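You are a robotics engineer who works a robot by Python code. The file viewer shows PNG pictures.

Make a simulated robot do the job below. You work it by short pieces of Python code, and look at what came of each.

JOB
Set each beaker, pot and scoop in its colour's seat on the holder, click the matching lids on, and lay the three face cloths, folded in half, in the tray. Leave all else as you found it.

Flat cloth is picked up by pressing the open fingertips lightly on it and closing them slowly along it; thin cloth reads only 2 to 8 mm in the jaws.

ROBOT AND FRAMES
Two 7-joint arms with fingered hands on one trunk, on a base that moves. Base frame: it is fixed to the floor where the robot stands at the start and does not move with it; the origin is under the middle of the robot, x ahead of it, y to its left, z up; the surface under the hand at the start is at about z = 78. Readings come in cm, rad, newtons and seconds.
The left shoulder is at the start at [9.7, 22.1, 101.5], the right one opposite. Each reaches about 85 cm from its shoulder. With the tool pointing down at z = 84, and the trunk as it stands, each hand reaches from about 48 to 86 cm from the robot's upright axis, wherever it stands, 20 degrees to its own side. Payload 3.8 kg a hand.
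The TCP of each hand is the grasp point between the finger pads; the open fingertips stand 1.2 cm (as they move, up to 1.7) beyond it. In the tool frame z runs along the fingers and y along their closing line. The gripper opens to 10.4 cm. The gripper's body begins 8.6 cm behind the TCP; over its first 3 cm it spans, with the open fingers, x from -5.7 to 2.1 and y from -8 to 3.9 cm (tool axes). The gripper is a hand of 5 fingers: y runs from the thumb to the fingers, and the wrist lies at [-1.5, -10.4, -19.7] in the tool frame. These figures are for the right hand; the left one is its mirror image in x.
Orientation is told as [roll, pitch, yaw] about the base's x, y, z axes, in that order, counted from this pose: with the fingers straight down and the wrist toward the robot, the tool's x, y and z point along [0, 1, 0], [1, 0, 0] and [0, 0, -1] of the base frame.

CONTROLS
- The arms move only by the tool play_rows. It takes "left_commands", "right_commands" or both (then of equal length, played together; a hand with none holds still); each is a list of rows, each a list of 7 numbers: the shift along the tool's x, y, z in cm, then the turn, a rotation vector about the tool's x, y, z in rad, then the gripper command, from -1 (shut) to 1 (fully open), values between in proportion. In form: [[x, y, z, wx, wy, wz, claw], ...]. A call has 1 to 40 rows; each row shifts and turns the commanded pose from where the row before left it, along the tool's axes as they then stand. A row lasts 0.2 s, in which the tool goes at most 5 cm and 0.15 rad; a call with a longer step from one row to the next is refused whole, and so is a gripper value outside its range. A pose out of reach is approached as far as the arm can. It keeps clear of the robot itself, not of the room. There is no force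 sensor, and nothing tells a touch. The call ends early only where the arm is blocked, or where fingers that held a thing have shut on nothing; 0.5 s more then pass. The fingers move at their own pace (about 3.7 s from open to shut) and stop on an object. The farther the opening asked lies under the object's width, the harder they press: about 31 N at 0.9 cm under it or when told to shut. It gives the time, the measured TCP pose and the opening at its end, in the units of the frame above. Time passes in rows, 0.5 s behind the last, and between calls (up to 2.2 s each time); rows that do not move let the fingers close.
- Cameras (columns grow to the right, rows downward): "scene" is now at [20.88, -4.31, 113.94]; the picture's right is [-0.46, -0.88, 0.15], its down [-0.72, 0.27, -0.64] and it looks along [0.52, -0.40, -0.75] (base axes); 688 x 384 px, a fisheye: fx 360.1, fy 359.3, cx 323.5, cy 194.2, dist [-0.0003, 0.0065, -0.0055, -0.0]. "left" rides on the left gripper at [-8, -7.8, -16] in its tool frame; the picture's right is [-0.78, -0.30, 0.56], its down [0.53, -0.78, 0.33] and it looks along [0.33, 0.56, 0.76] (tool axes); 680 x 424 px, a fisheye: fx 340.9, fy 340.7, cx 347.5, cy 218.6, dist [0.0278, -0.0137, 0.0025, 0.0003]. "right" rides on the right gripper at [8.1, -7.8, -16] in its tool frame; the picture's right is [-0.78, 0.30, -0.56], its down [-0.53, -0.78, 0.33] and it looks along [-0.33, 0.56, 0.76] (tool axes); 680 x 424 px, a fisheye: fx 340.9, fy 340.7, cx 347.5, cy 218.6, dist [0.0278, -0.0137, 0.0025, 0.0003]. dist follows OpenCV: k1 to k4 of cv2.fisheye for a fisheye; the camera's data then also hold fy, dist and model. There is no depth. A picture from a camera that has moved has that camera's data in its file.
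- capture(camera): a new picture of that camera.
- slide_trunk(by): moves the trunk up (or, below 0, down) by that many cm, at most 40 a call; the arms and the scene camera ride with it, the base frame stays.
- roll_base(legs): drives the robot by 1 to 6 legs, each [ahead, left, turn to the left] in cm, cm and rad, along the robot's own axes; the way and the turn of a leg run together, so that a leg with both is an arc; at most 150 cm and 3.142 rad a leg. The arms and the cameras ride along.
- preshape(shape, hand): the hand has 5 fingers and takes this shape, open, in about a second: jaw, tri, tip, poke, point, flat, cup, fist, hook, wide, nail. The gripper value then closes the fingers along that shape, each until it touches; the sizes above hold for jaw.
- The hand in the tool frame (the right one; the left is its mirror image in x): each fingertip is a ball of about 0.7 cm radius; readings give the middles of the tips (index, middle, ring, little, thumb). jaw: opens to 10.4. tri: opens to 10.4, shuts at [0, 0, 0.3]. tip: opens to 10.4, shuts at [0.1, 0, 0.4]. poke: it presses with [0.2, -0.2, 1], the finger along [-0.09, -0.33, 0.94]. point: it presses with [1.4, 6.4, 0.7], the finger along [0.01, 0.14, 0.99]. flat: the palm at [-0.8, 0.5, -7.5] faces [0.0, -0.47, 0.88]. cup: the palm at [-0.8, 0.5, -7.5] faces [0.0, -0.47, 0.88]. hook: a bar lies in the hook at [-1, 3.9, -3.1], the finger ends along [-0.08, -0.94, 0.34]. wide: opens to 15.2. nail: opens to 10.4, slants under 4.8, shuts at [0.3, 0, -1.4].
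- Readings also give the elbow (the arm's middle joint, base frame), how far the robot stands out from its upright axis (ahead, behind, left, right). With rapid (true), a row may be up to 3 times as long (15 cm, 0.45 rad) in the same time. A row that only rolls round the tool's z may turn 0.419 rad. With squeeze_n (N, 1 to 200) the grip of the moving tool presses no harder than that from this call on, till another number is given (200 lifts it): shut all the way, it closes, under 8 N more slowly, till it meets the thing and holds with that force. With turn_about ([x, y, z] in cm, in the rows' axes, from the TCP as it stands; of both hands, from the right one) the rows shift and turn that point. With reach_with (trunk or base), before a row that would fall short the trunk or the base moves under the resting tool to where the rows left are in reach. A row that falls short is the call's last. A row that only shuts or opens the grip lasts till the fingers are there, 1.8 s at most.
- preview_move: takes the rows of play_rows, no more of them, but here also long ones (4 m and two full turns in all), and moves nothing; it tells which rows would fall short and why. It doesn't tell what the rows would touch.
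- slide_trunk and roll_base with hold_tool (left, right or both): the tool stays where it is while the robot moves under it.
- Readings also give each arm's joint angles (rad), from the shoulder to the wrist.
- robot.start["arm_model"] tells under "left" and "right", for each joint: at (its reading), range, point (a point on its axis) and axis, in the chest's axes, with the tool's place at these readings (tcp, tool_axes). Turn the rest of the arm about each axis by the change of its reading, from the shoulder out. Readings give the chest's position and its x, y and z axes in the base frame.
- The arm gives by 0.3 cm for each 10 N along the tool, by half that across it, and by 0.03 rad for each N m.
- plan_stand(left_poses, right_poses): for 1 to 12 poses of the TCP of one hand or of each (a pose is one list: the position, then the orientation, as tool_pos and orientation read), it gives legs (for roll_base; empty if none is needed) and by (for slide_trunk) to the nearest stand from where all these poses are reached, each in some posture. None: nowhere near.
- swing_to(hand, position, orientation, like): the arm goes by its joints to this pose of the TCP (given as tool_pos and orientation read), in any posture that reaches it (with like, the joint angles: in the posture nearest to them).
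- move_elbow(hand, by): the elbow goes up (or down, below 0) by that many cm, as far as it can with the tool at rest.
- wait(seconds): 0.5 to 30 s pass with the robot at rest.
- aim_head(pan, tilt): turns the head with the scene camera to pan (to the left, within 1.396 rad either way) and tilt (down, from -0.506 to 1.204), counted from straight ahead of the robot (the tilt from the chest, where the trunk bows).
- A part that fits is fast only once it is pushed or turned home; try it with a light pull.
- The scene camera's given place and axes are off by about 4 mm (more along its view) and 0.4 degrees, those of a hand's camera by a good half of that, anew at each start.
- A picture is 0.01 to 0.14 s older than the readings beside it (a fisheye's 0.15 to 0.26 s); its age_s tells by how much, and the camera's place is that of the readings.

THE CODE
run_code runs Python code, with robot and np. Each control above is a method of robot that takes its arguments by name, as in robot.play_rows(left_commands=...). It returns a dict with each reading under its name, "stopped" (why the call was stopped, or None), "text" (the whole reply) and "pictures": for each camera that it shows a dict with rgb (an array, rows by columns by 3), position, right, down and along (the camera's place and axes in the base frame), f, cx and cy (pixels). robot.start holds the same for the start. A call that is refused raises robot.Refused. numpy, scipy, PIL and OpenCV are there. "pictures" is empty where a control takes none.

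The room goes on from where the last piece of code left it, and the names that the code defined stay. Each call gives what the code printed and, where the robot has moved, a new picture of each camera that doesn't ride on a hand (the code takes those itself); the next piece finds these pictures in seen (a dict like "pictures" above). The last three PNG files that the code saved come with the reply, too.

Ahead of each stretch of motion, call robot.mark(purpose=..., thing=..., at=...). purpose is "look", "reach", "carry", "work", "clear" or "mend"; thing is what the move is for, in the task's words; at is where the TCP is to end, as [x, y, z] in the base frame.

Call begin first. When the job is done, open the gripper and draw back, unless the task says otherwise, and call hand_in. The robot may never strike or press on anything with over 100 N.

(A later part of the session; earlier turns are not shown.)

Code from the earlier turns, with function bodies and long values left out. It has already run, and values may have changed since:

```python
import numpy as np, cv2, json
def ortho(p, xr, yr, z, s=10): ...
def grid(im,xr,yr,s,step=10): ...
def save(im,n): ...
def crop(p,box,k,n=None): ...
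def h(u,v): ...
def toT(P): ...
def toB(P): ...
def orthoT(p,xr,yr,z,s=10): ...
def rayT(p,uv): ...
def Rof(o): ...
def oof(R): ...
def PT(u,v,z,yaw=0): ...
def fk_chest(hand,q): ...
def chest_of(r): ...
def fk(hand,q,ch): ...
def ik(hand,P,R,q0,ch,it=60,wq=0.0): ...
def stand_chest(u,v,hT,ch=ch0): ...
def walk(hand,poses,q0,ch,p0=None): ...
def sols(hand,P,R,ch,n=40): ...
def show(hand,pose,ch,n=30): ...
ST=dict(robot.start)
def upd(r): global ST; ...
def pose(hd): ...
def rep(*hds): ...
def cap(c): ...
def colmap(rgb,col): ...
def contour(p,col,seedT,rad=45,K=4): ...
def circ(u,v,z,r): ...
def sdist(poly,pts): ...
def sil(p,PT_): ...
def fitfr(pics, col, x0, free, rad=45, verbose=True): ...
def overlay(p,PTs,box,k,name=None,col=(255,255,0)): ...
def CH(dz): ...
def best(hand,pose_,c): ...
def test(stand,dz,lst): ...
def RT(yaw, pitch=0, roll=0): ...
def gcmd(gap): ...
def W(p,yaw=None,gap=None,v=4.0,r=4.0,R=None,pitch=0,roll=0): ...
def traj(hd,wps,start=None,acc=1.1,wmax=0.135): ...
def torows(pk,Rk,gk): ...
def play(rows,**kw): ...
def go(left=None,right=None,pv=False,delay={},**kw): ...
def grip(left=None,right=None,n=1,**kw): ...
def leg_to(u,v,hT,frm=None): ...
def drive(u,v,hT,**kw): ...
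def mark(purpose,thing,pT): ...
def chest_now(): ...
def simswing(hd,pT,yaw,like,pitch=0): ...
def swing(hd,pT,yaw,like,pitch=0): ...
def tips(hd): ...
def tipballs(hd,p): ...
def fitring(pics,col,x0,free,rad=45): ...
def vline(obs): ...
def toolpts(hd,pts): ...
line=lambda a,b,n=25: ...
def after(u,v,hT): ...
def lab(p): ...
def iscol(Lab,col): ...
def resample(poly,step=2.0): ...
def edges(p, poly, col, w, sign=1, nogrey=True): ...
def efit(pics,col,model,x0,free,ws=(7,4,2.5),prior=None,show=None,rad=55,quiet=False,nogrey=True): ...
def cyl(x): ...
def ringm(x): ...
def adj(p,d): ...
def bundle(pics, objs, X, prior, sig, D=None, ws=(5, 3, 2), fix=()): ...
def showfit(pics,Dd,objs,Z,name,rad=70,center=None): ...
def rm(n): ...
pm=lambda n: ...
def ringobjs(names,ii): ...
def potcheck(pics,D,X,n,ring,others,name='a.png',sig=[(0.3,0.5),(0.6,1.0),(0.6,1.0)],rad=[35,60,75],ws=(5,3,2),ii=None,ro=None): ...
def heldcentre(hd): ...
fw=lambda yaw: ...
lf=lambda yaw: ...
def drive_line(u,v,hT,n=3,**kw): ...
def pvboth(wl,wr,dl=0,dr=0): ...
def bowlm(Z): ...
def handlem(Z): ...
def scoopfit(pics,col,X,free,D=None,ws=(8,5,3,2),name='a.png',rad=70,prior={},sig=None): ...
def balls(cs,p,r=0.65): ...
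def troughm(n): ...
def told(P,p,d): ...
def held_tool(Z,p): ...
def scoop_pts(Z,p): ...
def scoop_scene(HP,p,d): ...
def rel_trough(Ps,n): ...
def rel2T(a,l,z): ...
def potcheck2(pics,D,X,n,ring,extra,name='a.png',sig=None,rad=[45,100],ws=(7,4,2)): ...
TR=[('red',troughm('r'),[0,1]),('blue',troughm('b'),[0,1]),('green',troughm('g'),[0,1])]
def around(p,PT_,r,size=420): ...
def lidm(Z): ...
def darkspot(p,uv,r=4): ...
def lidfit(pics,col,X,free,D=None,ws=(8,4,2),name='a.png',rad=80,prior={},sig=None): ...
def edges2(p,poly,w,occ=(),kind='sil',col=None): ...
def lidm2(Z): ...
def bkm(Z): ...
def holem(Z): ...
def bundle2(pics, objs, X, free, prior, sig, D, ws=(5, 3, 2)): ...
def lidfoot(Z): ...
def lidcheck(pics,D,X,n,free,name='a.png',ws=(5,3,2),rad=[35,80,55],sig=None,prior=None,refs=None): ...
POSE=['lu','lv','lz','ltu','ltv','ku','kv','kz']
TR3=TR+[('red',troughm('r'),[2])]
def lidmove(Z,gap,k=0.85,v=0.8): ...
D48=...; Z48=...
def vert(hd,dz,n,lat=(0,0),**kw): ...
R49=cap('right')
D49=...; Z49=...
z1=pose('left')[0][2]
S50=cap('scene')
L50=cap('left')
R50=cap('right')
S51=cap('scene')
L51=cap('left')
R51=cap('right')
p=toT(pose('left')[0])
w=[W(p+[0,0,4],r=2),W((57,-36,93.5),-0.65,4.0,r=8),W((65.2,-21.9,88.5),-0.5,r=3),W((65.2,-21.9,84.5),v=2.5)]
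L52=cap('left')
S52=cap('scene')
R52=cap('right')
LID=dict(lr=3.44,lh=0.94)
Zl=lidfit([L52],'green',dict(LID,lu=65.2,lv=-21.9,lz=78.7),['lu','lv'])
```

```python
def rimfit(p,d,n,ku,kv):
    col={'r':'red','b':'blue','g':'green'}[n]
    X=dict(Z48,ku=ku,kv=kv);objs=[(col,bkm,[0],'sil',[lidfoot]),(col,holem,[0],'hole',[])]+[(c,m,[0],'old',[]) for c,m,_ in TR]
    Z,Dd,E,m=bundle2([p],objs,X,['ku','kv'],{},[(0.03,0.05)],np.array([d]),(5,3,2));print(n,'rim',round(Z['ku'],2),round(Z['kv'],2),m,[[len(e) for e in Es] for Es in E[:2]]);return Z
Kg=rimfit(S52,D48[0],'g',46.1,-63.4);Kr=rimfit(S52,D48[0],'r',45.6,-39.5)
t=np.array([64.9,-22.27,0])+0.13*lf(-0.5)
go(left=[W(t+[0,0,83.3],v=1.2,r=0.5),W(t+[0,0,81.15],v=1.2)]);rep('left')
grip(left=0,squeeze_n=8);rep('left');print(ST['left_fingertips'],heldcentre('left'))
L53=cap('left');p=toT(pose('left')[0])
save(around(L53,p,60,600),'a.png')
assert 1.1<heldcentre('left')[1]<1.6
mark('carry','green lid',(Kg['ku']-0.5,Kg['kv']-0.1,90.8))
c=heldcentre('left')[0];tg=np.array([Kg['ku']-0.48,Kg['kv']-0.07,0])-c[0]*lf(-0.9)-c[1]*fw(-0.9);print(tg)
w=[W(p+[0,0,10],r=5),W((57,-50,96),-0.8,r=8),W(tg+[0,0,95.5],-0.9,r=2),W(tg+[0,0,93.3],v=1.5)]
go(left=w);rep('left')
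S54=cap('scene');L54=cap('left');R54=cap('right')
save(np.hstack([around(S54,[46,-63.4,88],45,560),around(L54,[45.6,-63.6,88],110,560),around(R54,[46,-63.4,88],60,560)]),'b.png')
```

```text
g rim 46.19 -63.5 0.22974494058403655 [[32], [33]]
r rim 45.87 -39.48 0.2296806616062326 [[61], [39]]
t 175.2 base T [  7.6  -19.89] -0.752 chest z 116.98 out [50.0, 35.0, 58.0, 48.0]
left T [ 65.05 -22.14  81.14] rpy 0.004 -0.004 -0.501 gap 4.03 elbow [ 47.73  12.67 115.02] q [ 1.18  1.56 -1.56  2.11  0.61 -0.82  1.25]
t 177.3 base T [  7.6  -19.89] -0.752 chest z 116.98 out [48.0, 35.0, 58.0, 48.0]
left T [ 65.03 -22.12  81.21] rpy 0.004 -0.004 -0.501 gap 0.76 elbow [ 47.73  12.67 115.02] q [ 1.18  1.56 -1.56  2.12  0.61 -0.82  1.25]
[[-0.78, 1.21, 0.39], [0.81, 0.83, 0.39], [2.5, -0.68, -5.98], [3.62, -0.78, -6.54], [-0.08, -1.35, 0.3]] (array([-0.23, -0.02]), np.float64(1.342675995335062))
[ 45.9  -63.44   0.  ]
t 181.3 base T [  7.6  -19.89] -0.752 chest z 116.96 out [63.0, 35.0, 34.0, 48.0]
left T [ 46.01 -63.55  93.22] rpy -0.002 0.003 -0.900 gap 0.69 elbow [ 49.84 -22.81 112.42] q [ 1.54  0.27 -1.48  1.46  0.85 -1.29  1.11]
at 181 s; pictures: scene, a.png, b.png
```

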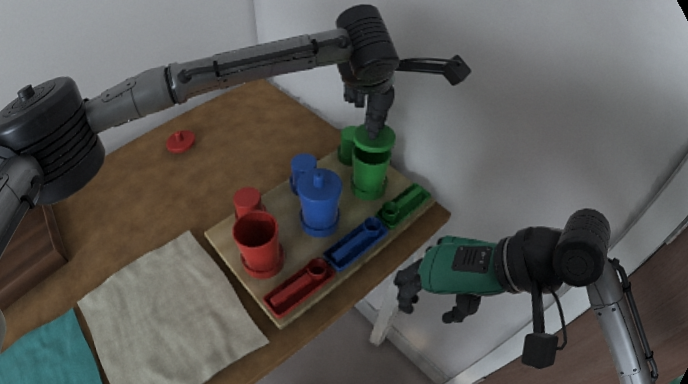

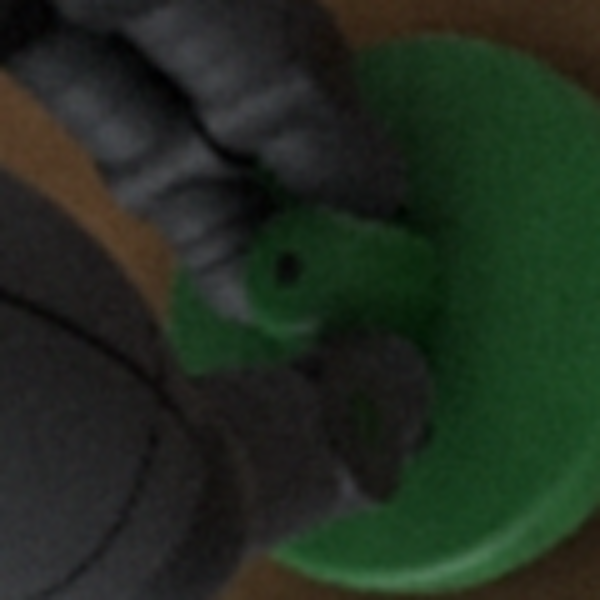

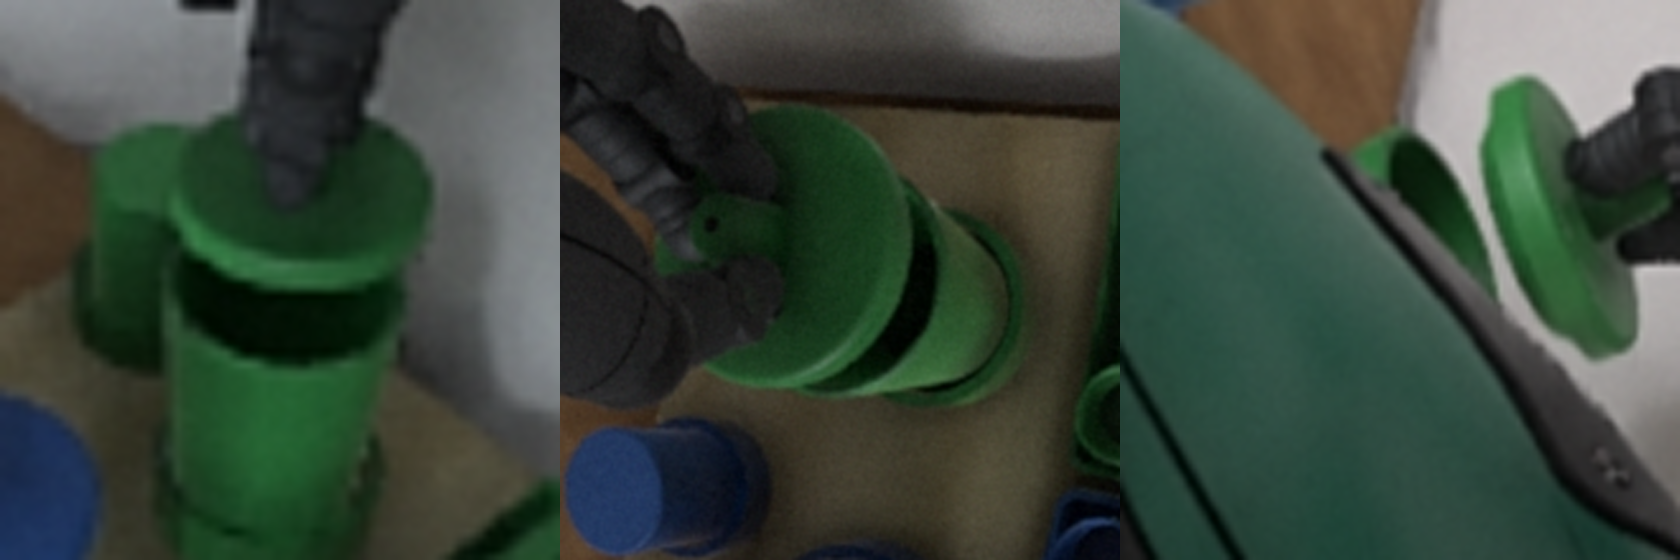

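```python
Xg=dict(Kg,lu=46.2,lv=-63.6,lz=90.5,ltu=0.,ltv=0.)
TRg=[('red',troughm('r'),[0,2]),('blue',troughm('b'),[0]),('green',troughm('g'),[0,1]),('green',rm('gb'),[1])]
Z54,D54=lidcheck([S54,L54,R54],np.array([D48[0],[0.35,0.35,-0.3,0,0.2,-0.9],D48[2]]),Xg,'g',POSE,ws=(8,5,3),refs=TRg,sig=[(0.05,0.1),(0.4,0.6),(0.1,0.15)],prior={'kz':0.1})
Z54,D54=lidcheck([S54,L54,R54],D54,Z54,'g',POSE,ws=(3,2),refs=TRg,sig=[(0.05,0.1),(0.4,0.6),(0.1,0.15)],prior={'kz':0.1},rad=[32,80,45]);print(D54)
```

```text
lid minus rim: du -0.00 dv -0.30, disc above rim 2.74, lid tilt 0.015 0.028, med 0.28 [[38, 131, 65], [13, 34, 34], [33, 51, 8]]
{'lu': 46.37, 'lv': -63.68, 'lz': 90.49, 'ltu': 0.15, 'ltv': 0.28, 'ku': 46.37, 'kv': -63.38, 'kz': 87.75}
lid minus rim: du -0.01 dv -0.30, disc above rim 2.77, lid tilt 0.017 0.031, med 0.22 [[38, 132, 65], [16, 34, 33], [33, 52, 8]]
{'lu': 46.36, 'lv': -63.67, 'lz': 90.49, 'ltu': 0.17, 'ltv': 0.31, 'ku': 46.38, 'kv': -63.37, 'kz': 87.72}
[[ 0.03  0.07  0.03 -0.04  0.16  0.39]
 [ 0.52  0.45 -0.29 -0.28  0.68 -0.55]
 [ 0.11 -0.05 -0.74  1.3   1.1  -0.5 ]]
at 181 s; pictures: a.png
```

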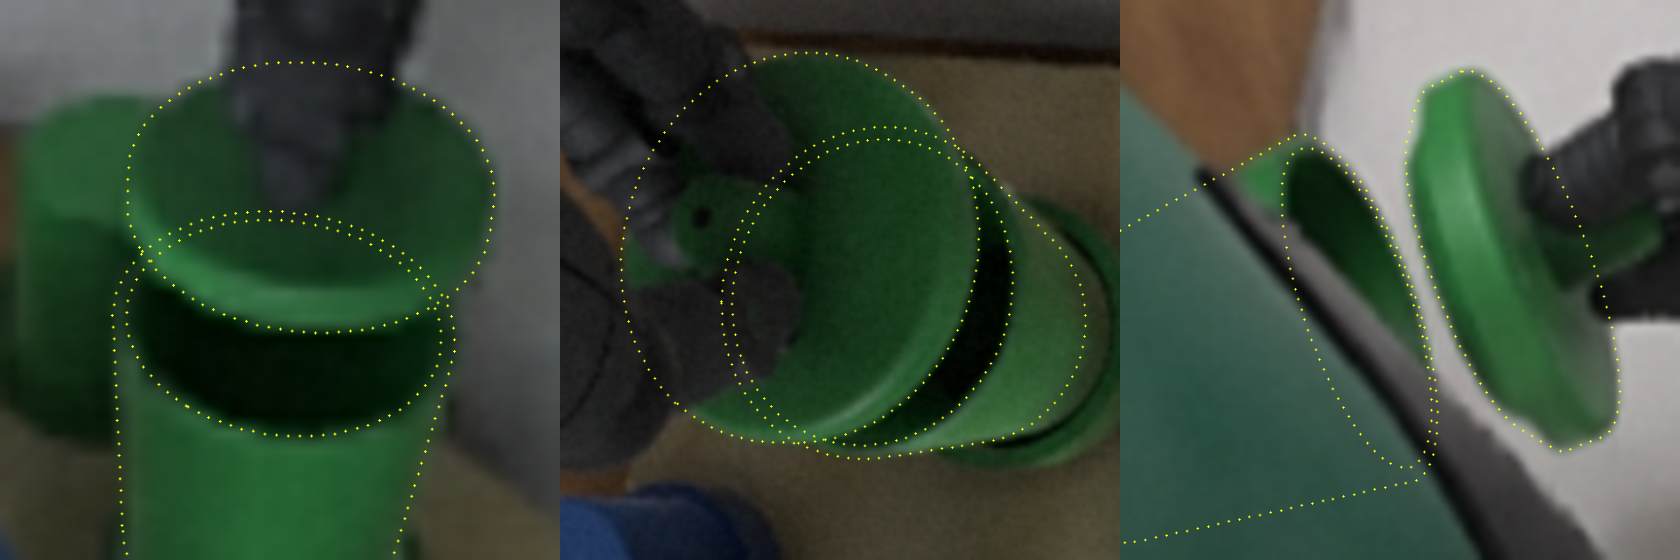

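```python
Zn=lidmove(Z54,0.8,k=0.8)
S55=cap('scene');L55=cap('left');R55=cap('right')
PR={'ku':0.05,'kv':0.05,'kz':0.05};SG=[(0.03,0.05),(0.2,0.4),(0.03,0.05)]
Z55,D55=lidcheck([S55,L55,R55],D54,Zn,'g',POSE,ws=(3,2),refs=TRg,prior=PR,sig=SG,rad=[32,80,45]);print(ST['left_fingertips'])
```

```text
t 182.4 base T [  7.6  -19.89] -0.752 chest z 116.96 out [63.0, 35.0, 34.0, 48.0]
left T [ 45.93 -63.28  91.29] rpy 0.025 0.010 -0.900 gap 0.69 elbow [ 49.62 -23.03 111.7 ] q [ 1.52  0.26 -1.51  1.45  0.82 -1.29  1.12]
lid minus rim: du 0.02 dv 0.01, disc above rim 0.73, lid tilt 0.029 -0.008, med 0.22 [[37, 138, 30], [14, 8, 9], [0, 0, 0]]
{'lu': 46.39, 'lv': -63.35, 'lz': 88.45, 'ltu': 0.29, 'ltv': -0.08, 'ku': 46.37, 'kv': -63.37, 'kz': 87.72}
[[-0.91, 1.14, 0.42], [0.91, 0.62, 0.42], [2.51, -0.32, -6.62], [3.74, -0.49, -7.01], [0.02, -1.27, 0.29]]
at 182 s; pictures: scene, a.png
```

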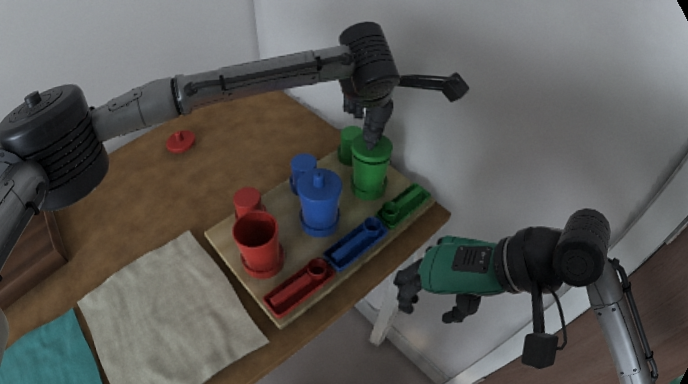

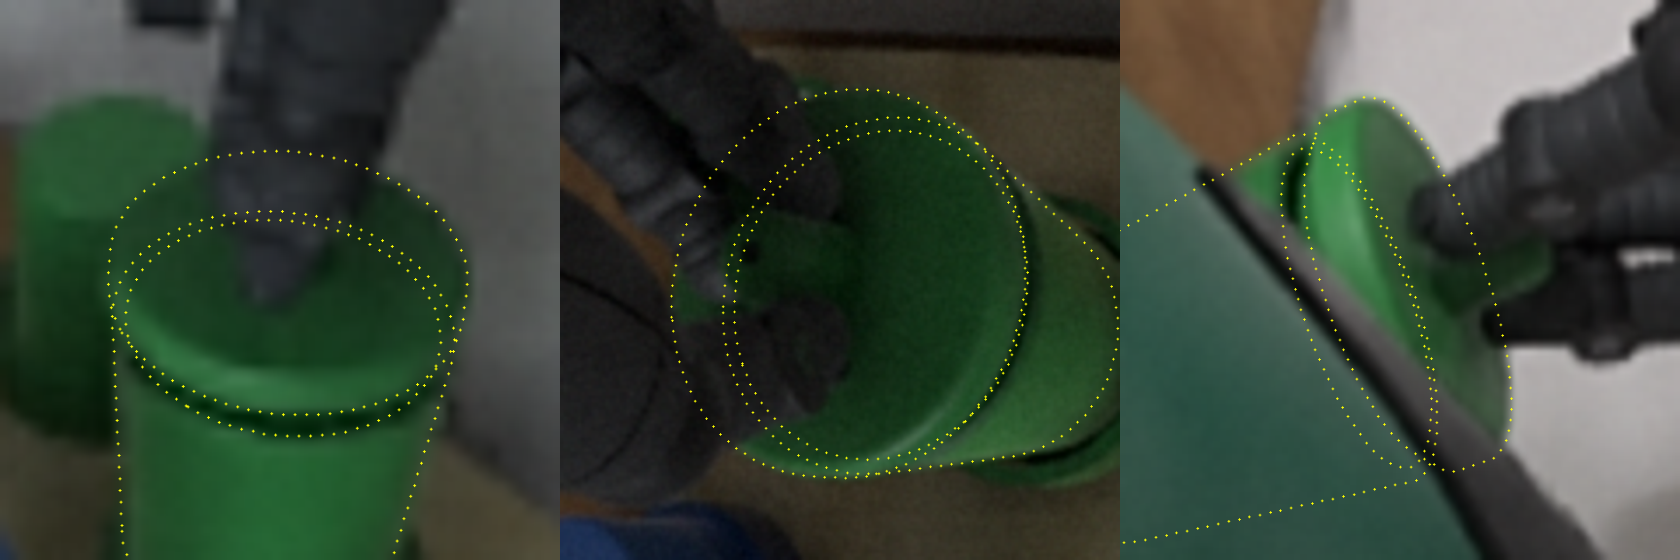

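```python
mark('work','green lid',(45.93,-63.28,90.3))
z0=pose('left')[0][2]
vert('left',-2.15,6);rep('left');s=z0-pose('left')[0][2];print('sunk',s,'force about',(2.15-s)/0.03,ST['left_fingertips'])
S56=cap('scene');L56=cap('left');R56=cap('right')
Z56,D56=lidcheck([S56,L56,R56],D55,dict(Z55,lz=87.65,ltu=0.,ltv=0.),'g',POSE,ws=(3,2),refs=TRg,prior=PR,sig=SG,rad=[32,80,45])
save(np.hstack([around(R56,[46,-63.4,88],40,500),around(S56,[46,-63.4,86],35,500),around(L56,[45.6,-63.6,85],90,500)]),'b.png')
```

```text
t 183.8 base T [  7.6  -19.89] -0.752 chest z 117.06 out [63.0, 35.0, 34.0, 48.0]
left T [ 45.87 -63.29  90.48] rpy 0.019 0.002 -0.900 gap 0.79 elbow [ 49.54 -23.08 111.49] q [ 1.51  0.25 -1.53  1.44  0.81 -1.25  1.14]
sunk 0.8100000000000023 force about 44.666666666666586 [[-0.91, 1.14, 0.42], [0.89, 0.73, 0.3], [2.51, -0.32, -6.62], [3.74, -0.49, -7.01], [0.02, -1.27, 0.29]]
lid minus rim: du -0.09 dv 0.02, disc above rim -0.06, lid tilt 0.008 0.012, med 0.22 [[15, 85, 20], [10, 3, 3], [0, 0, 0]]
{'lu': 46.28, 'lv': -63.35, 'lz': 87.66, 'ltu': 0.08, 'ltv': 0.12, 'ku': 46.37, 'kv': -63.37, 'kz': 87.72}
at 184 s; pictures: scene, a.png, b.png
```

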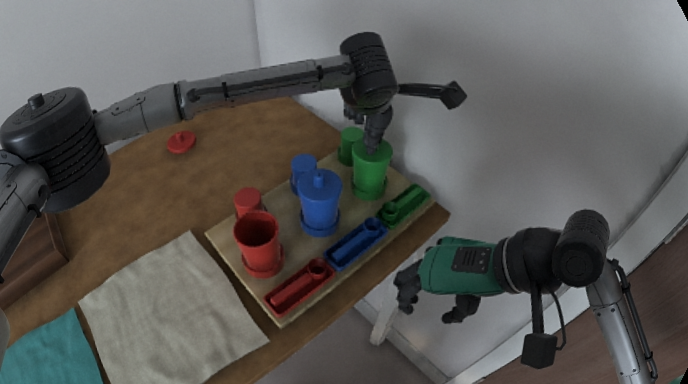

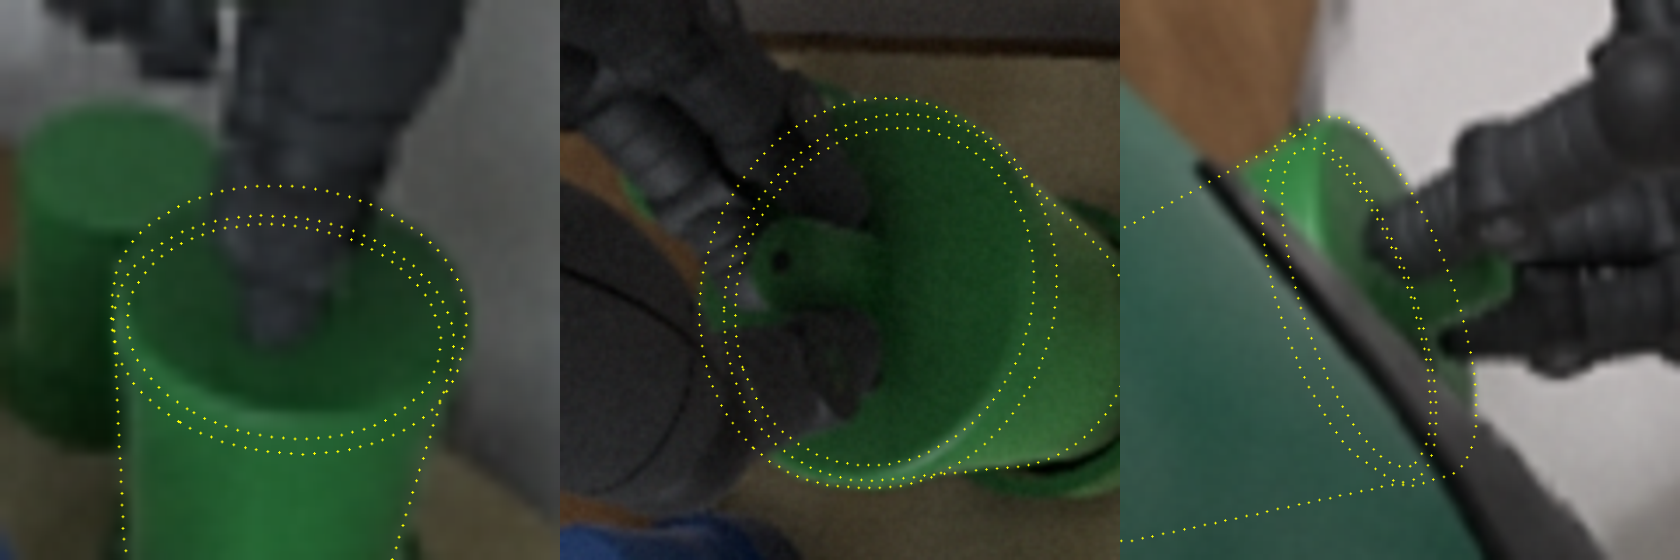

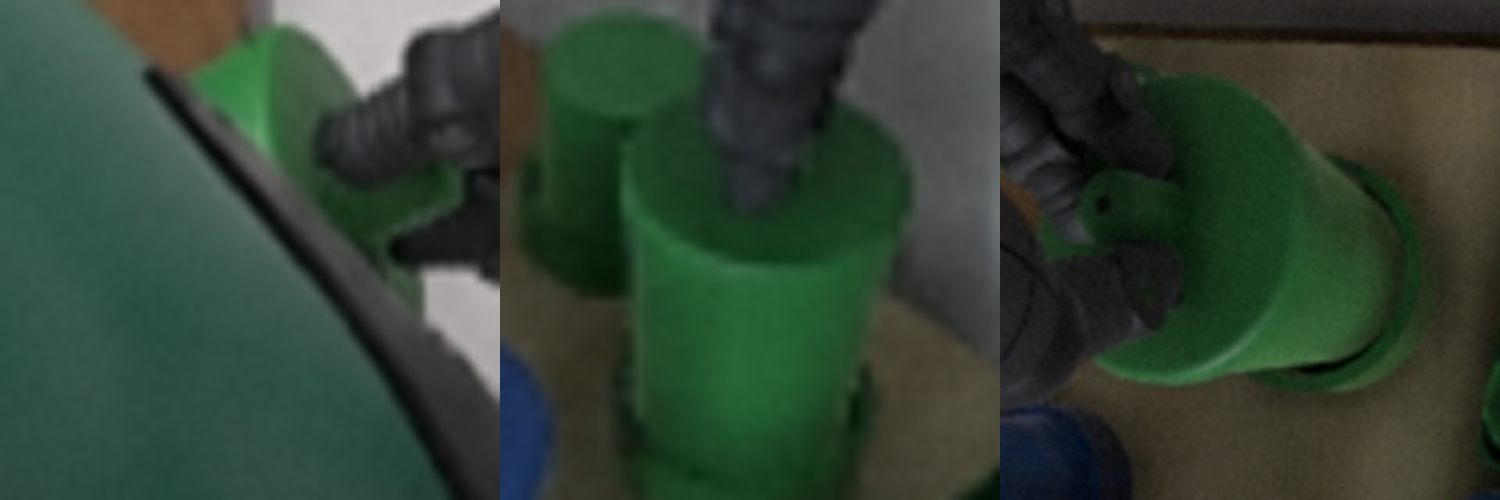

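```python
vert('left',2.15,4);rep('left');print(ST['left_fingertips'])
S57=cap('scene');L57=cap('left');R57=cap('right')
save(np.vstack([np.hstack([around(a,[46,-63.4,88],40,500),around(b,[46,-63.4,85],35,500),around(c,[45.6,-63.6,84],90,500)]) for a,b,c in ((R56,S56,L56),(R57,S57,L57))]),'b.png')
```

```text
t 185.0 base T [  7.6  -19.89] -0.752 chest z 117.0 out [63.0, 35.0, 34.0, 48.0]
left T [ 45.94 -63.29  91.33] rpy 0.025 0.009 -0.899 gap 0.73 elbow [ 49.62 -23.02 111.9 ] q [ 1.52  0.26 -1.51  1.45  0.83 -1.28  1.13]
[[-0.91, 1.14, 0.42], [0.83, 0.74, 0.43], [2.51, -0.32, -6.62], [3.74, -0.49, -7.01], [0.02, -1.27, 0.29]]
at 185 s; pictures: scene, b.png
```

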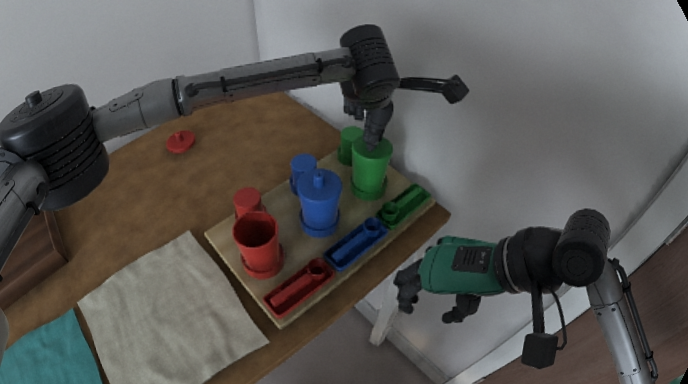

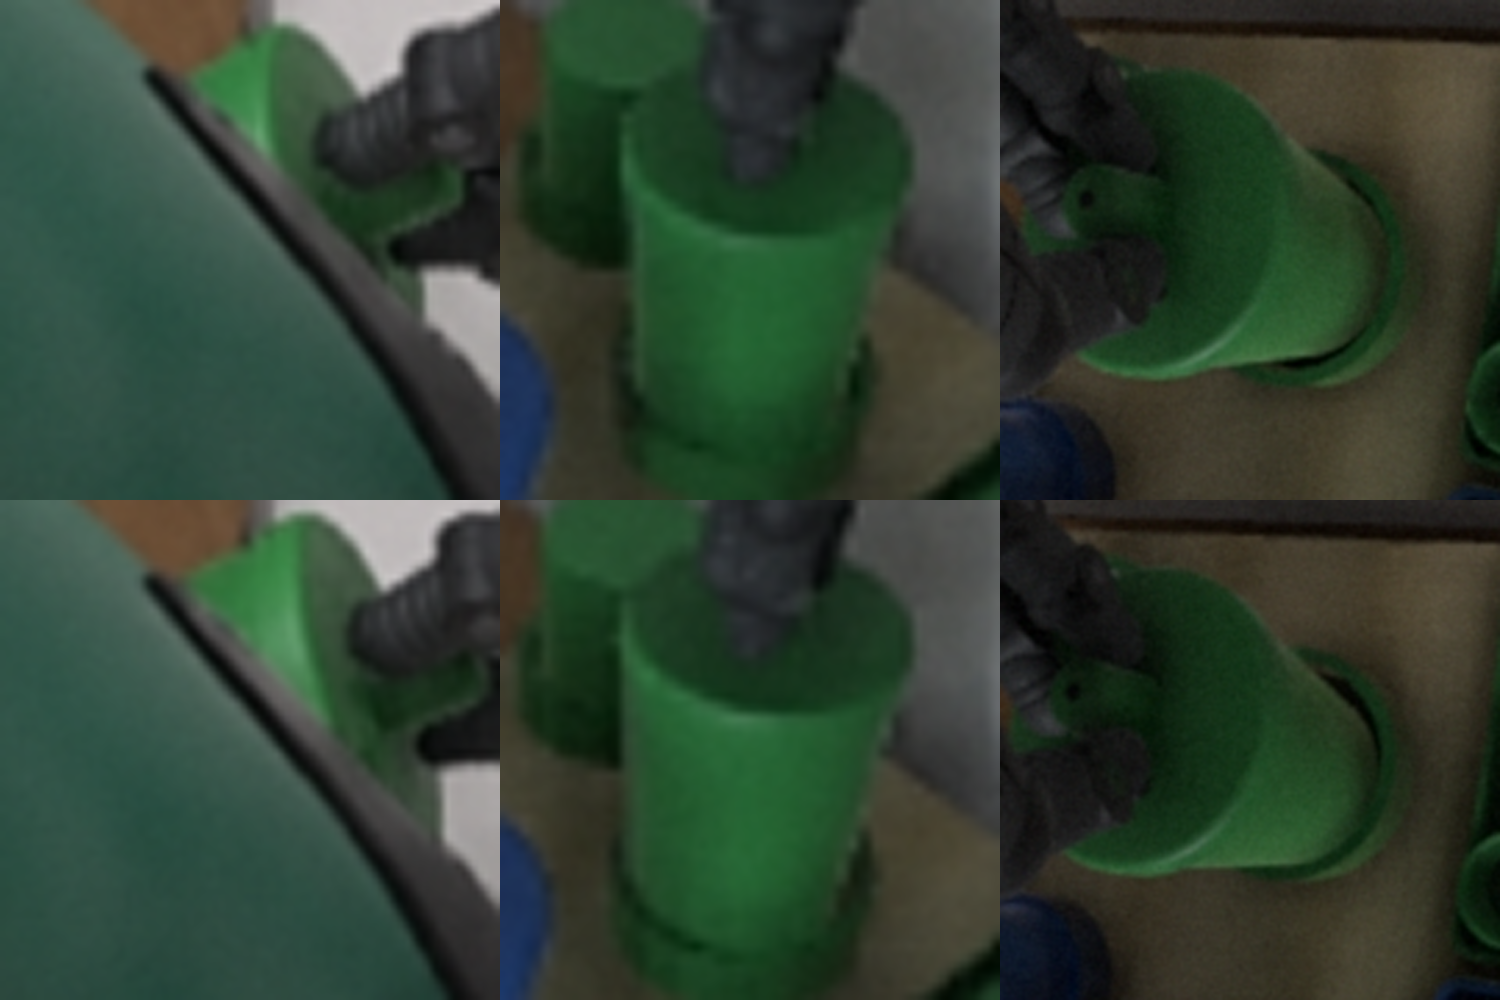

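```python
vert('left',-0.7,2);rep('left')
mark('clear','green lid',(45.9,-63.3,94))
grip(left=3.6)
p=toT(pose('left')[0])
mark('reach','red lid',(82.8,-42.15,81.15))
w=[W(p+[0,0,4],r=2),W((64,-53,93),-0.75,4.0,r=8),W((82.8,-42.15,88),-0.55,r=3),W((82.8,-42.15,84.5),v=2.5)]
go(left=w,pv=True);go(left=w);rep('left')
L58=cap('left');S58=cap('scene')
Zl=lidfit([L58],'red',dict(LID,lu=82.8,lv=-42.15,lz=78.7),['lu','lv'])
Zl2=lidfit([L58],'red',Zl,['lu','lv','lz'],ws=(3,2))
```

```text
t 185.8 base T [  7.6  -19.89] -0.752 chest z 117.01 out [63.0, 35.0, 34.0, 48.0]
left T [ 45.91 -63.32  90.68] rpy 0.025 0.009 -0.899 gap 0.73 elbow [ 49.53 -23.07 111.49] q [ 1.51  0.25 -1.52  1.45  0.82 -1.27  1.13]
left 16 every row is in reach
left fingertips at the last pose, as now bent (base frame): [[57.0, -76.3, 84.1], [58.6, -75.3, 84.1], [58.1, -71.7, 90.2], [59.0, -71.0, 90.7], [55.0, -71.4, 84.2]]
t 191.3 base T [  7.6  -19.89] -0.752 chest z 116.95 out [76.0, 35.0, 45.0, 48.0]
left T [ 82.76 -42.03  84.45] rpy -0.004 0.004 -0.550 gap 3.86 elbow [ 54.13 -10.23 110.21] q [ 1.41  0.71 -1.44  0.93  1.09 -0.83  0.58]
{'lu': 82.6, 'lv': -42.14} med 0.23 [[134]]
{'lu': 82.57, 'lv': -42.15, 'lz': 78.77} med 0.22 [[135]]
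at 191 s; pictures: scene, a.png
```

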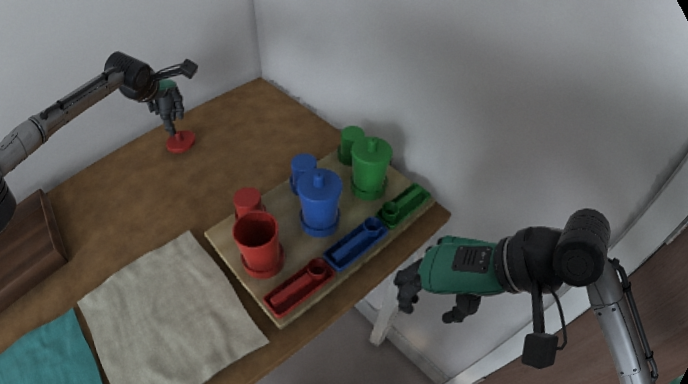

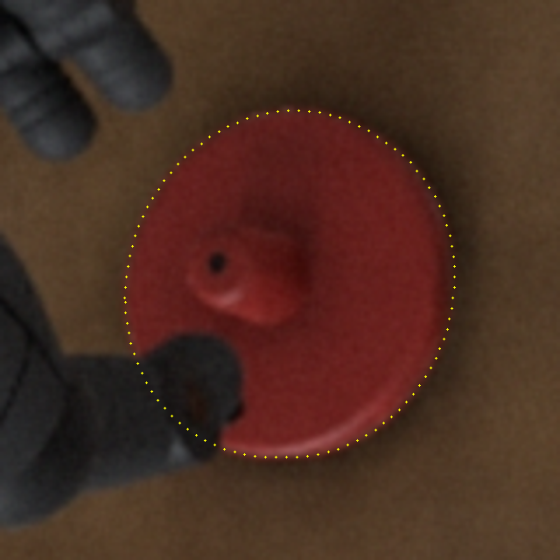

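```python
t=np.array([82.58,-42.15,0])
go(left=[W(t+[0,0,83.3],v=1.2,r=0.5),W(t+[0,0,81.2],v=1.2)]);rep('left')
grip(left=0,squeeze_n=8);rep('left');print(ST['left_fingertips'],heldcentre('left'))
p=toT(pose('left')[0])
assert 1.1<heldcentre('left')[1]<1.6
mark('carry','red lid',(Kr['ku']-0.4,Kr['kv']-0.3,90.8))
c=heldcentre('left')[0];tg=np.array([Kr['ku']-0.4,Kr['kv']-0.3,0])-c[0]*lf(-1.0)-c[1]*fw(-1.0);print(tg)
w=[W(p+[-1,0,9],r=5),W((60,-39,94.5),-0.9,r=8),W(tg+[0,0,95],-1.0,r=1.5),W(tg+[0,0,93.3],v=1.5)]
go(left=w,pv=True);go(left=w);rep('left')
S59=cap('scene');L59=cap('left');R59=cap('right')
Xr=dict(Kr,lu=Kr['ku'],lv=Kr['kv'],lz=90.5,ltu=0.,ltv=0.)
TRr=[('red',troughm('r'),[0,1,2]),('blue',troughm('b'),[0,1]),('green',troughm('g'),[0]),('red',rm('rb'),[1])]
SG1=[(0.05,0.1),(0.4,0.6),(0.1,0.15)]
Z59,D59=lidcheck([S59,L59,R59],np.array([D48[0],[0.35,0.5,-0.2,0,0,-0.7],D48[2]]),Xr,'r',POSE,ws=(8,5,3),refs=TRr,sig=SG1,prior={'kz':0.1})
Z59,D59=lidcheck([S59,L59,R59],D59,Z59,'r',POSE,ws=(3,2),refs=TRr,sig=SG1,prior={'kz':0.1},rad=[42,80,55]);print(D59)
```

```text
t 192.5 base T [  7.6  -19.89] -0.752 chest z 116.95 out [76.0, 35.0, 44.0, 48.0]
left T [ 82.63 -42.13  81.19] rpy -0.004 0.004 -0.550 gap 3.86 elbow [ 53.63 -11.23 108.81] q [ 1.36  0.67 -1.44  0.87  1.08 -0.77  0.57]
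t 194.4 base T [  7.6  -19.89] -0.752 chest z 116.95 out [75.0, 35.0, 44.0, 48.0]
left T [ 82.62 -42.14  81.2 ] rpy -0.004 0.004 -0.550 gap 0.73 elbow [ 53.63 -11.23 108.81] q [ 1.36  0.67 -1.44  0.87  1.08 -0.77  0.58]
[[-0.9, 1.0, 0.36], [0.9, 1.08, 0.4], [2.44, -0.68, -6.02], [3.62, -0.84, -6.58], [-0.08, -1.28, 0.27]] (array([0.04, 0.05]), np.float64(1.337771250794036))
[ 45.4  -39.76   0.  ]
left 15 every row is in reach
left fingertips at the last pose, as now bent (base frame): [[22.8, -56.6, 92.8], [24.6, -56.5, 92.8], [26.0, -54.5, 99.2], [27.1, -54.3, 99.9], [23.4, -54.2, 92.9]]
t 197.9 base T [  7.6  -19.89] -0.752 chest z 116.93 out [47.0, 35.0, 52.0, 48.0]
left T [ 45.29 -39.9   93.18] rpy 0.000 0.002 -0.998 gap 0.73 elbow [ 54.08  -0.17 113.  ] q [ 1.46  1.07 -1.47  2.4   0.84 -1.29  1.15]
lid minus rim: du 0.01 dv -0.14, disc above rim 2.28, lid tilt 0.013 -0.020, med 0.31 [[61, 132, 49], [14, 28, 68], [30, 56, 36]]
{'lu': 45.85, 'lv': -39.63, 'lz': 90.06, 'ltu': 0.13, 'ltv': -0.2, 'ku': 45.85, 'kv': -39.5, 'kz': 87.78}
lid minus rim: du 0.01 dv -0.13, disc above rim 2.27, lid tilt 0.015 -0.022, med 0.23 [[61, 135, 50], [18, 30, 68], [31, 52, 37]]
{'lu': 45.86, 'lv': -39.63, 'lz': 90.04, 'ltu': 0.15, 'ltv': -0.22, 'ku': 45.85, 'kv': -39.5, 'kz': 87.77}
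[[ 0.03  0.06  0.02 -0.05  0.17  0.38]
 [ 0.47  0.52 -0.32  0.17  0.24 -0.7 ]
 [ 0.15 -0.02 -0.78  1.37  1.11 -0.51]]
at 198 s; pictures: scene, a.png
```

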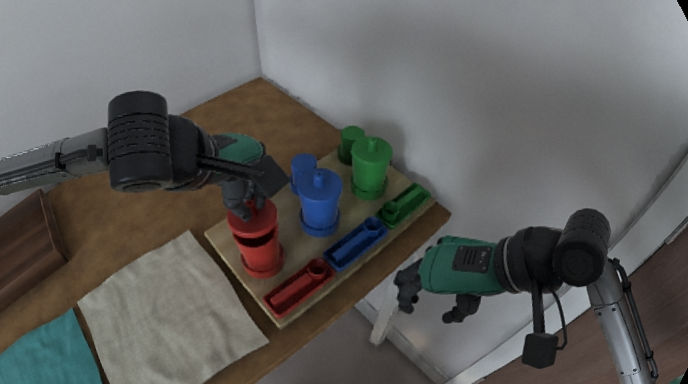

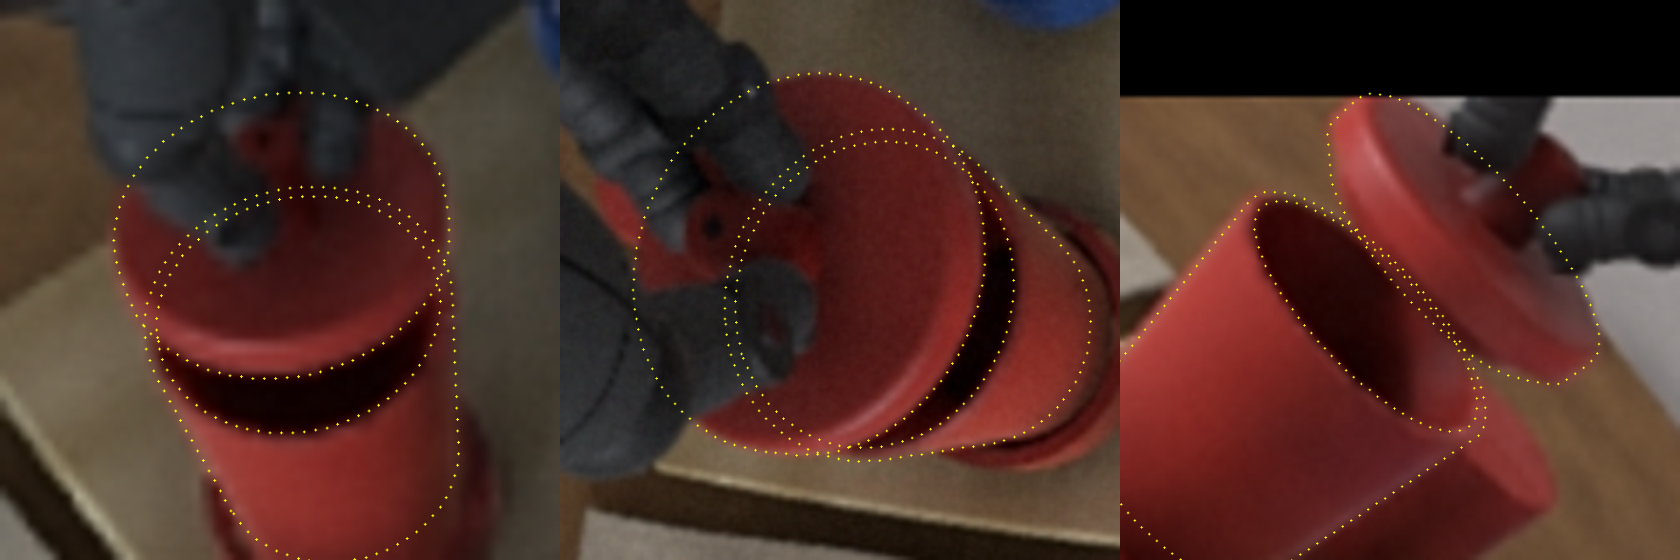

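```python
Zn=lidmove(Z59,0.8,k=0.8)
S60=cap('scene');L60=cap('left');R60=cap('right')
Z60,D60=lidcheck([S60,L60,R60],D59,Zn,'r',POSE,ws=(3,2),refs=TRr,prior=PR,sig=SG,rad=[42,80,55],name='c.png')
e=np.array([Z60['ku']-Z60['lu'],Z60['kv']-Z60['lv']])
assert np.linalg.norm(e)<0.13
mark('work','red lid',(45.3,-39.8,90.4))
z0=pose('left')[0][2]
vert('left',-2.25,6);rep('left');s=z0-pose('left')[0][2];print('sunk',s,'force about',(2.25-s)/0.03,ST['left_fingertips'])
S61=cap('scene');L61=cap('left');R61=cap('right')
Z61,D61=lidcheck([S61,L61,R61],D60,dict(Z60,lz=87.68,ltu=0.,ltv=0.),'r',POSE,ws=(3,2),refs=TRr,prior=PR,sig=SG,rad=[42,80,55])
save(np.hstack([around(R61,[45.8,-39.5,87],45,500),around(S61,[45.8,-39.5,86],45,500),around(L61,[45.4,-39.9,85],90,500)]),'b.png')
```

```text
t 198.8 base T [  7.6  -19.89] -0.752 chest z 116.93 out [47.0, 35.0, 52.0, 48.0]
left T [ 45.29 -39.66  91.71] rpy 0.007 -0.019 -0.998 gap 0.73 elbow [ 53.85   0.31 112.31] q [ 1.42  1.08 -1.49  2.41  0.76 -1.27  1.18]
lid minus rim: du 0.02 dv 0.10, disc above rim 0.97, lid tilt -0.004 -0.027, med 0.23 [[56, 128, 72], [8, 9, 61], [0, 0, 39]]
{'lu': 45.87, 'lv': -39.4, 'lz': 88.75, 'ltu': -0.04, 'ltv': -0.27, 'ku': 45.85, 'kv': -39.5, 'kz': 87.77}
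t 200.3 base T [  7.6  -19.89] -0.752 chest z 116.96 out [47.0, 35.0, 52.0, 48.0]
left T [ 45.18 -39.77  90.54] rpy 0.007 -0.032 -1.000 gap 0.79 elbow [ 53.78   0.25 111.69] q [ 1.39  1.08 -1.51  2.4   0.7  -1.24  1.19]
sunk 1.1699999999999875 force about 36.00000000000042 [[-0.9, 0.86, 0.34], [0.91, 1.0, 0.41], [2.53, -0.39, -6.43], [3.71, -0.45, -6.88], [-0.08, -1.28, 0.27]]
lid minus rim: du -0.08 dv 0.04, disc above rim -0.14, lid tilt -0.002 -0.006, med 0.24 [[23, 79, 31], [2, 5, 46], [0, 0, 0]]
{'lu': 45.76, 'lv': -39.45, 'lz': 87.63, 'ltu': -0.02, 'ltv': -0.06, 'ku': 45.84, 'kv': -39.49, 'kz': 87.77}
at 200 s; pictures: scene, c.png, a.png, b.png
```

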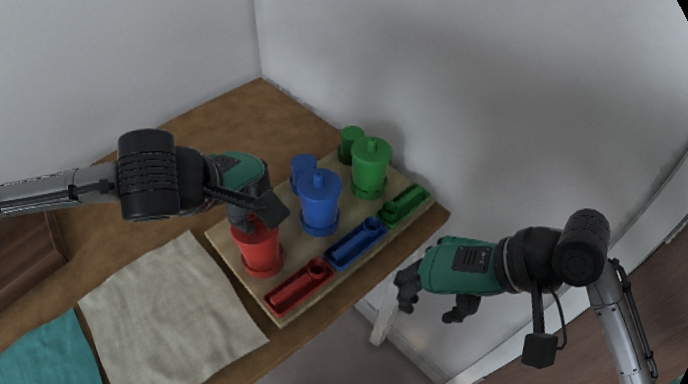

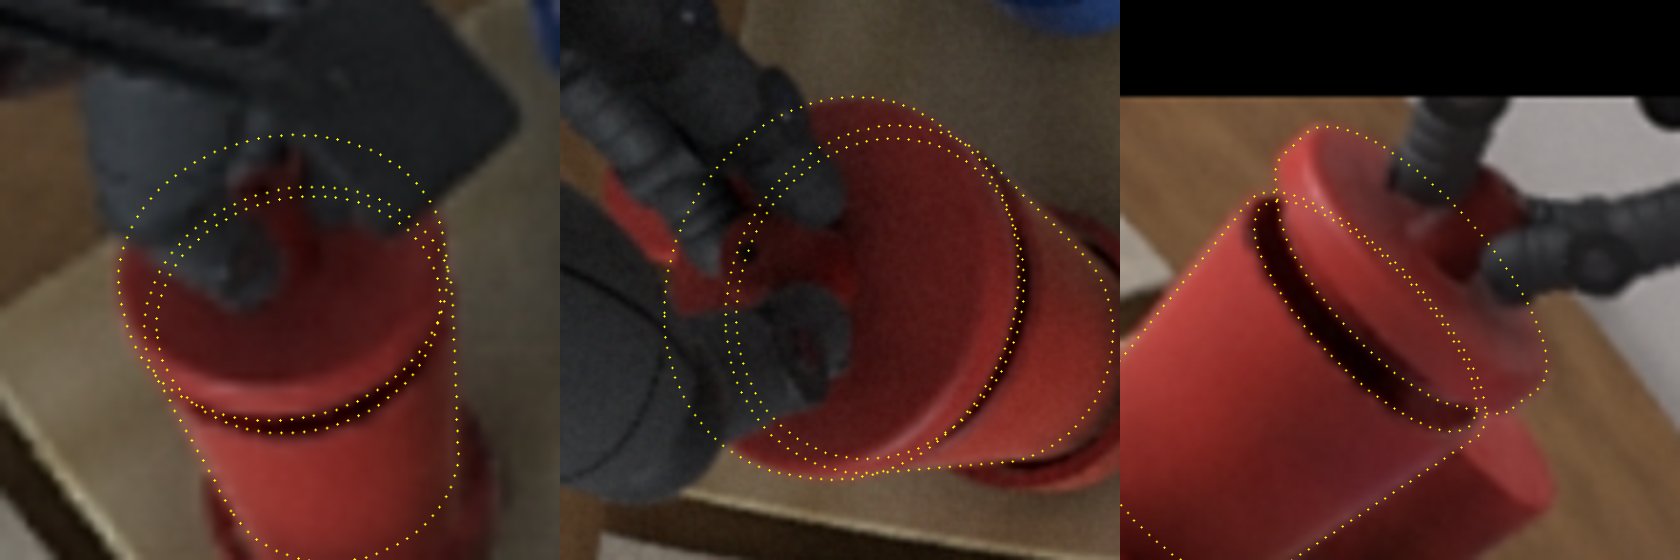

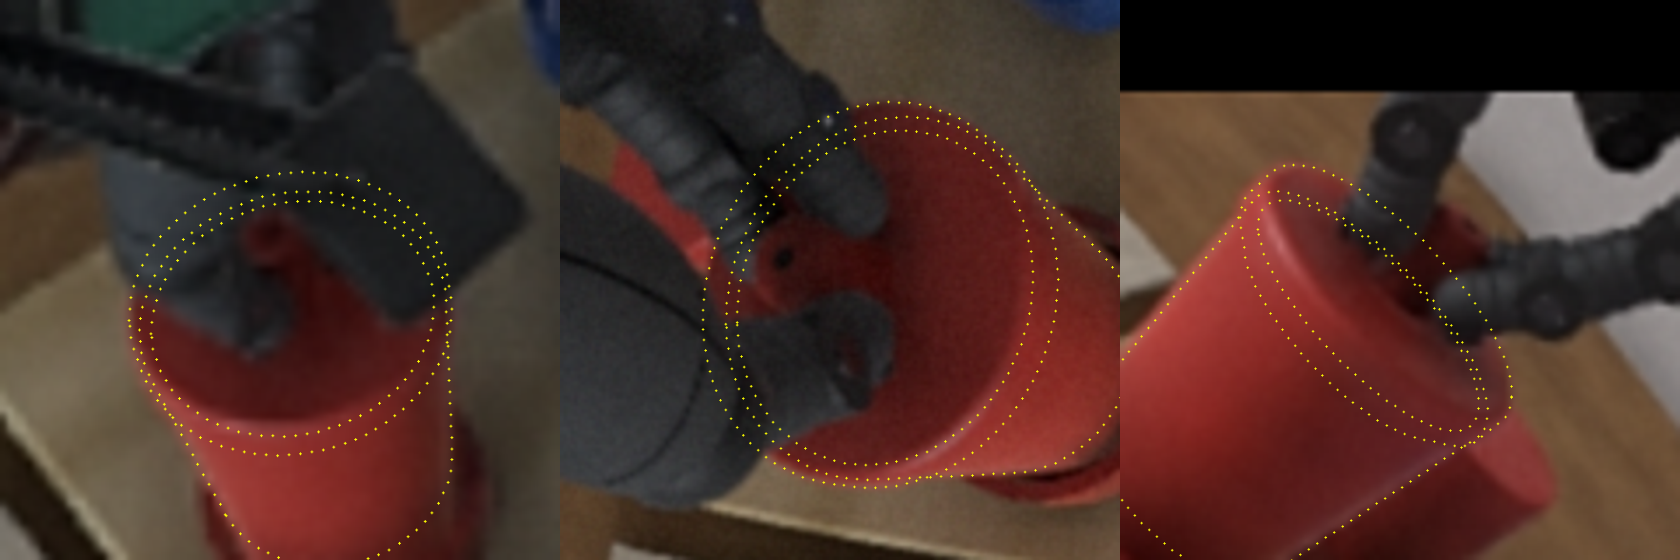

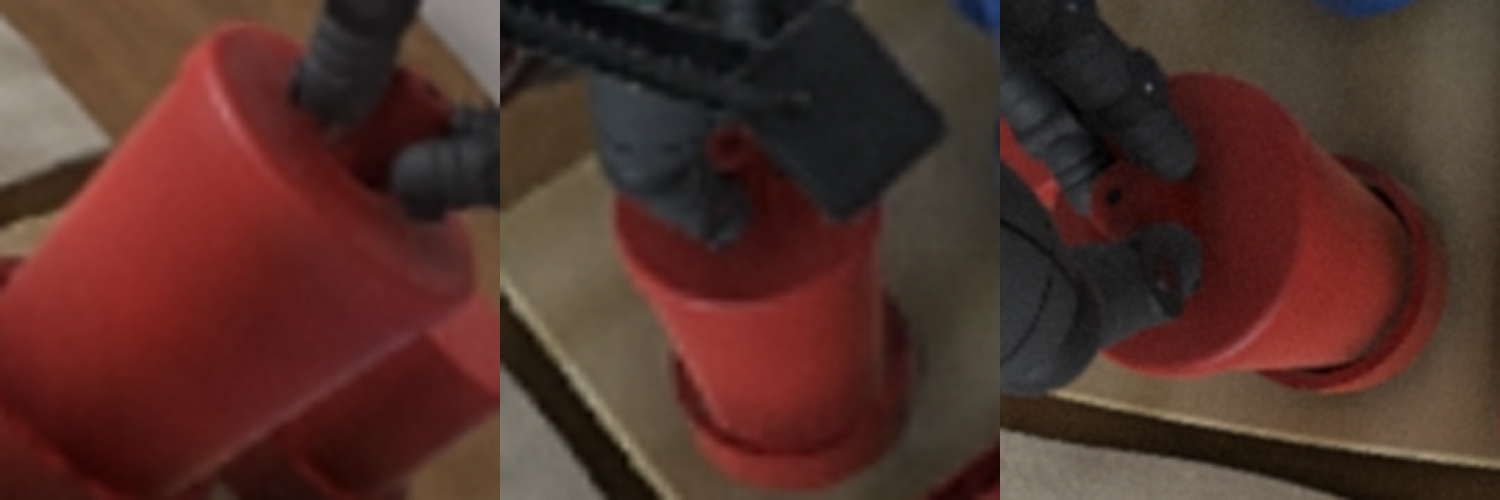

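```python
vert('left',1.9,4);rep('left');print(ST['left_fingertips'])
S62=cap('scene');L62=cap('left');R62=cap('right')
save(np.vstack([np.hstack([around(a,[45.8,-39.5,86],55,500),around(b,[45.8,-39.5,85],45,500),around(c,[45.4,-39.9,84],90,500)]) for a,b,c in ((R61,S61,L61),(R62,S62,L62))]),'b.png')
```

```text
t 201.6 base T [  7.6 -19.9] -0.752 chest z 116.95 out [47.0, 35.0, 52.0, 48.0]
left T [ 45.26 -39.67  91.37] rpy 0.007 -0.019 -1.000 gap 0.56 elbow [ 53.85   0.29 112.1 ] q [ 1.4   1.08 -1.49  2.4   0.74 -1.26  1.17]
[[-0.95, 0.9, 0.34], [0.82, 1.03, 0.34], [2.53, -0.39, -6.43], [3.71, -0.45, -6.88], [-0.08, -1.28, 0.27]]
at 202 s; pictures: scene, b.png
```

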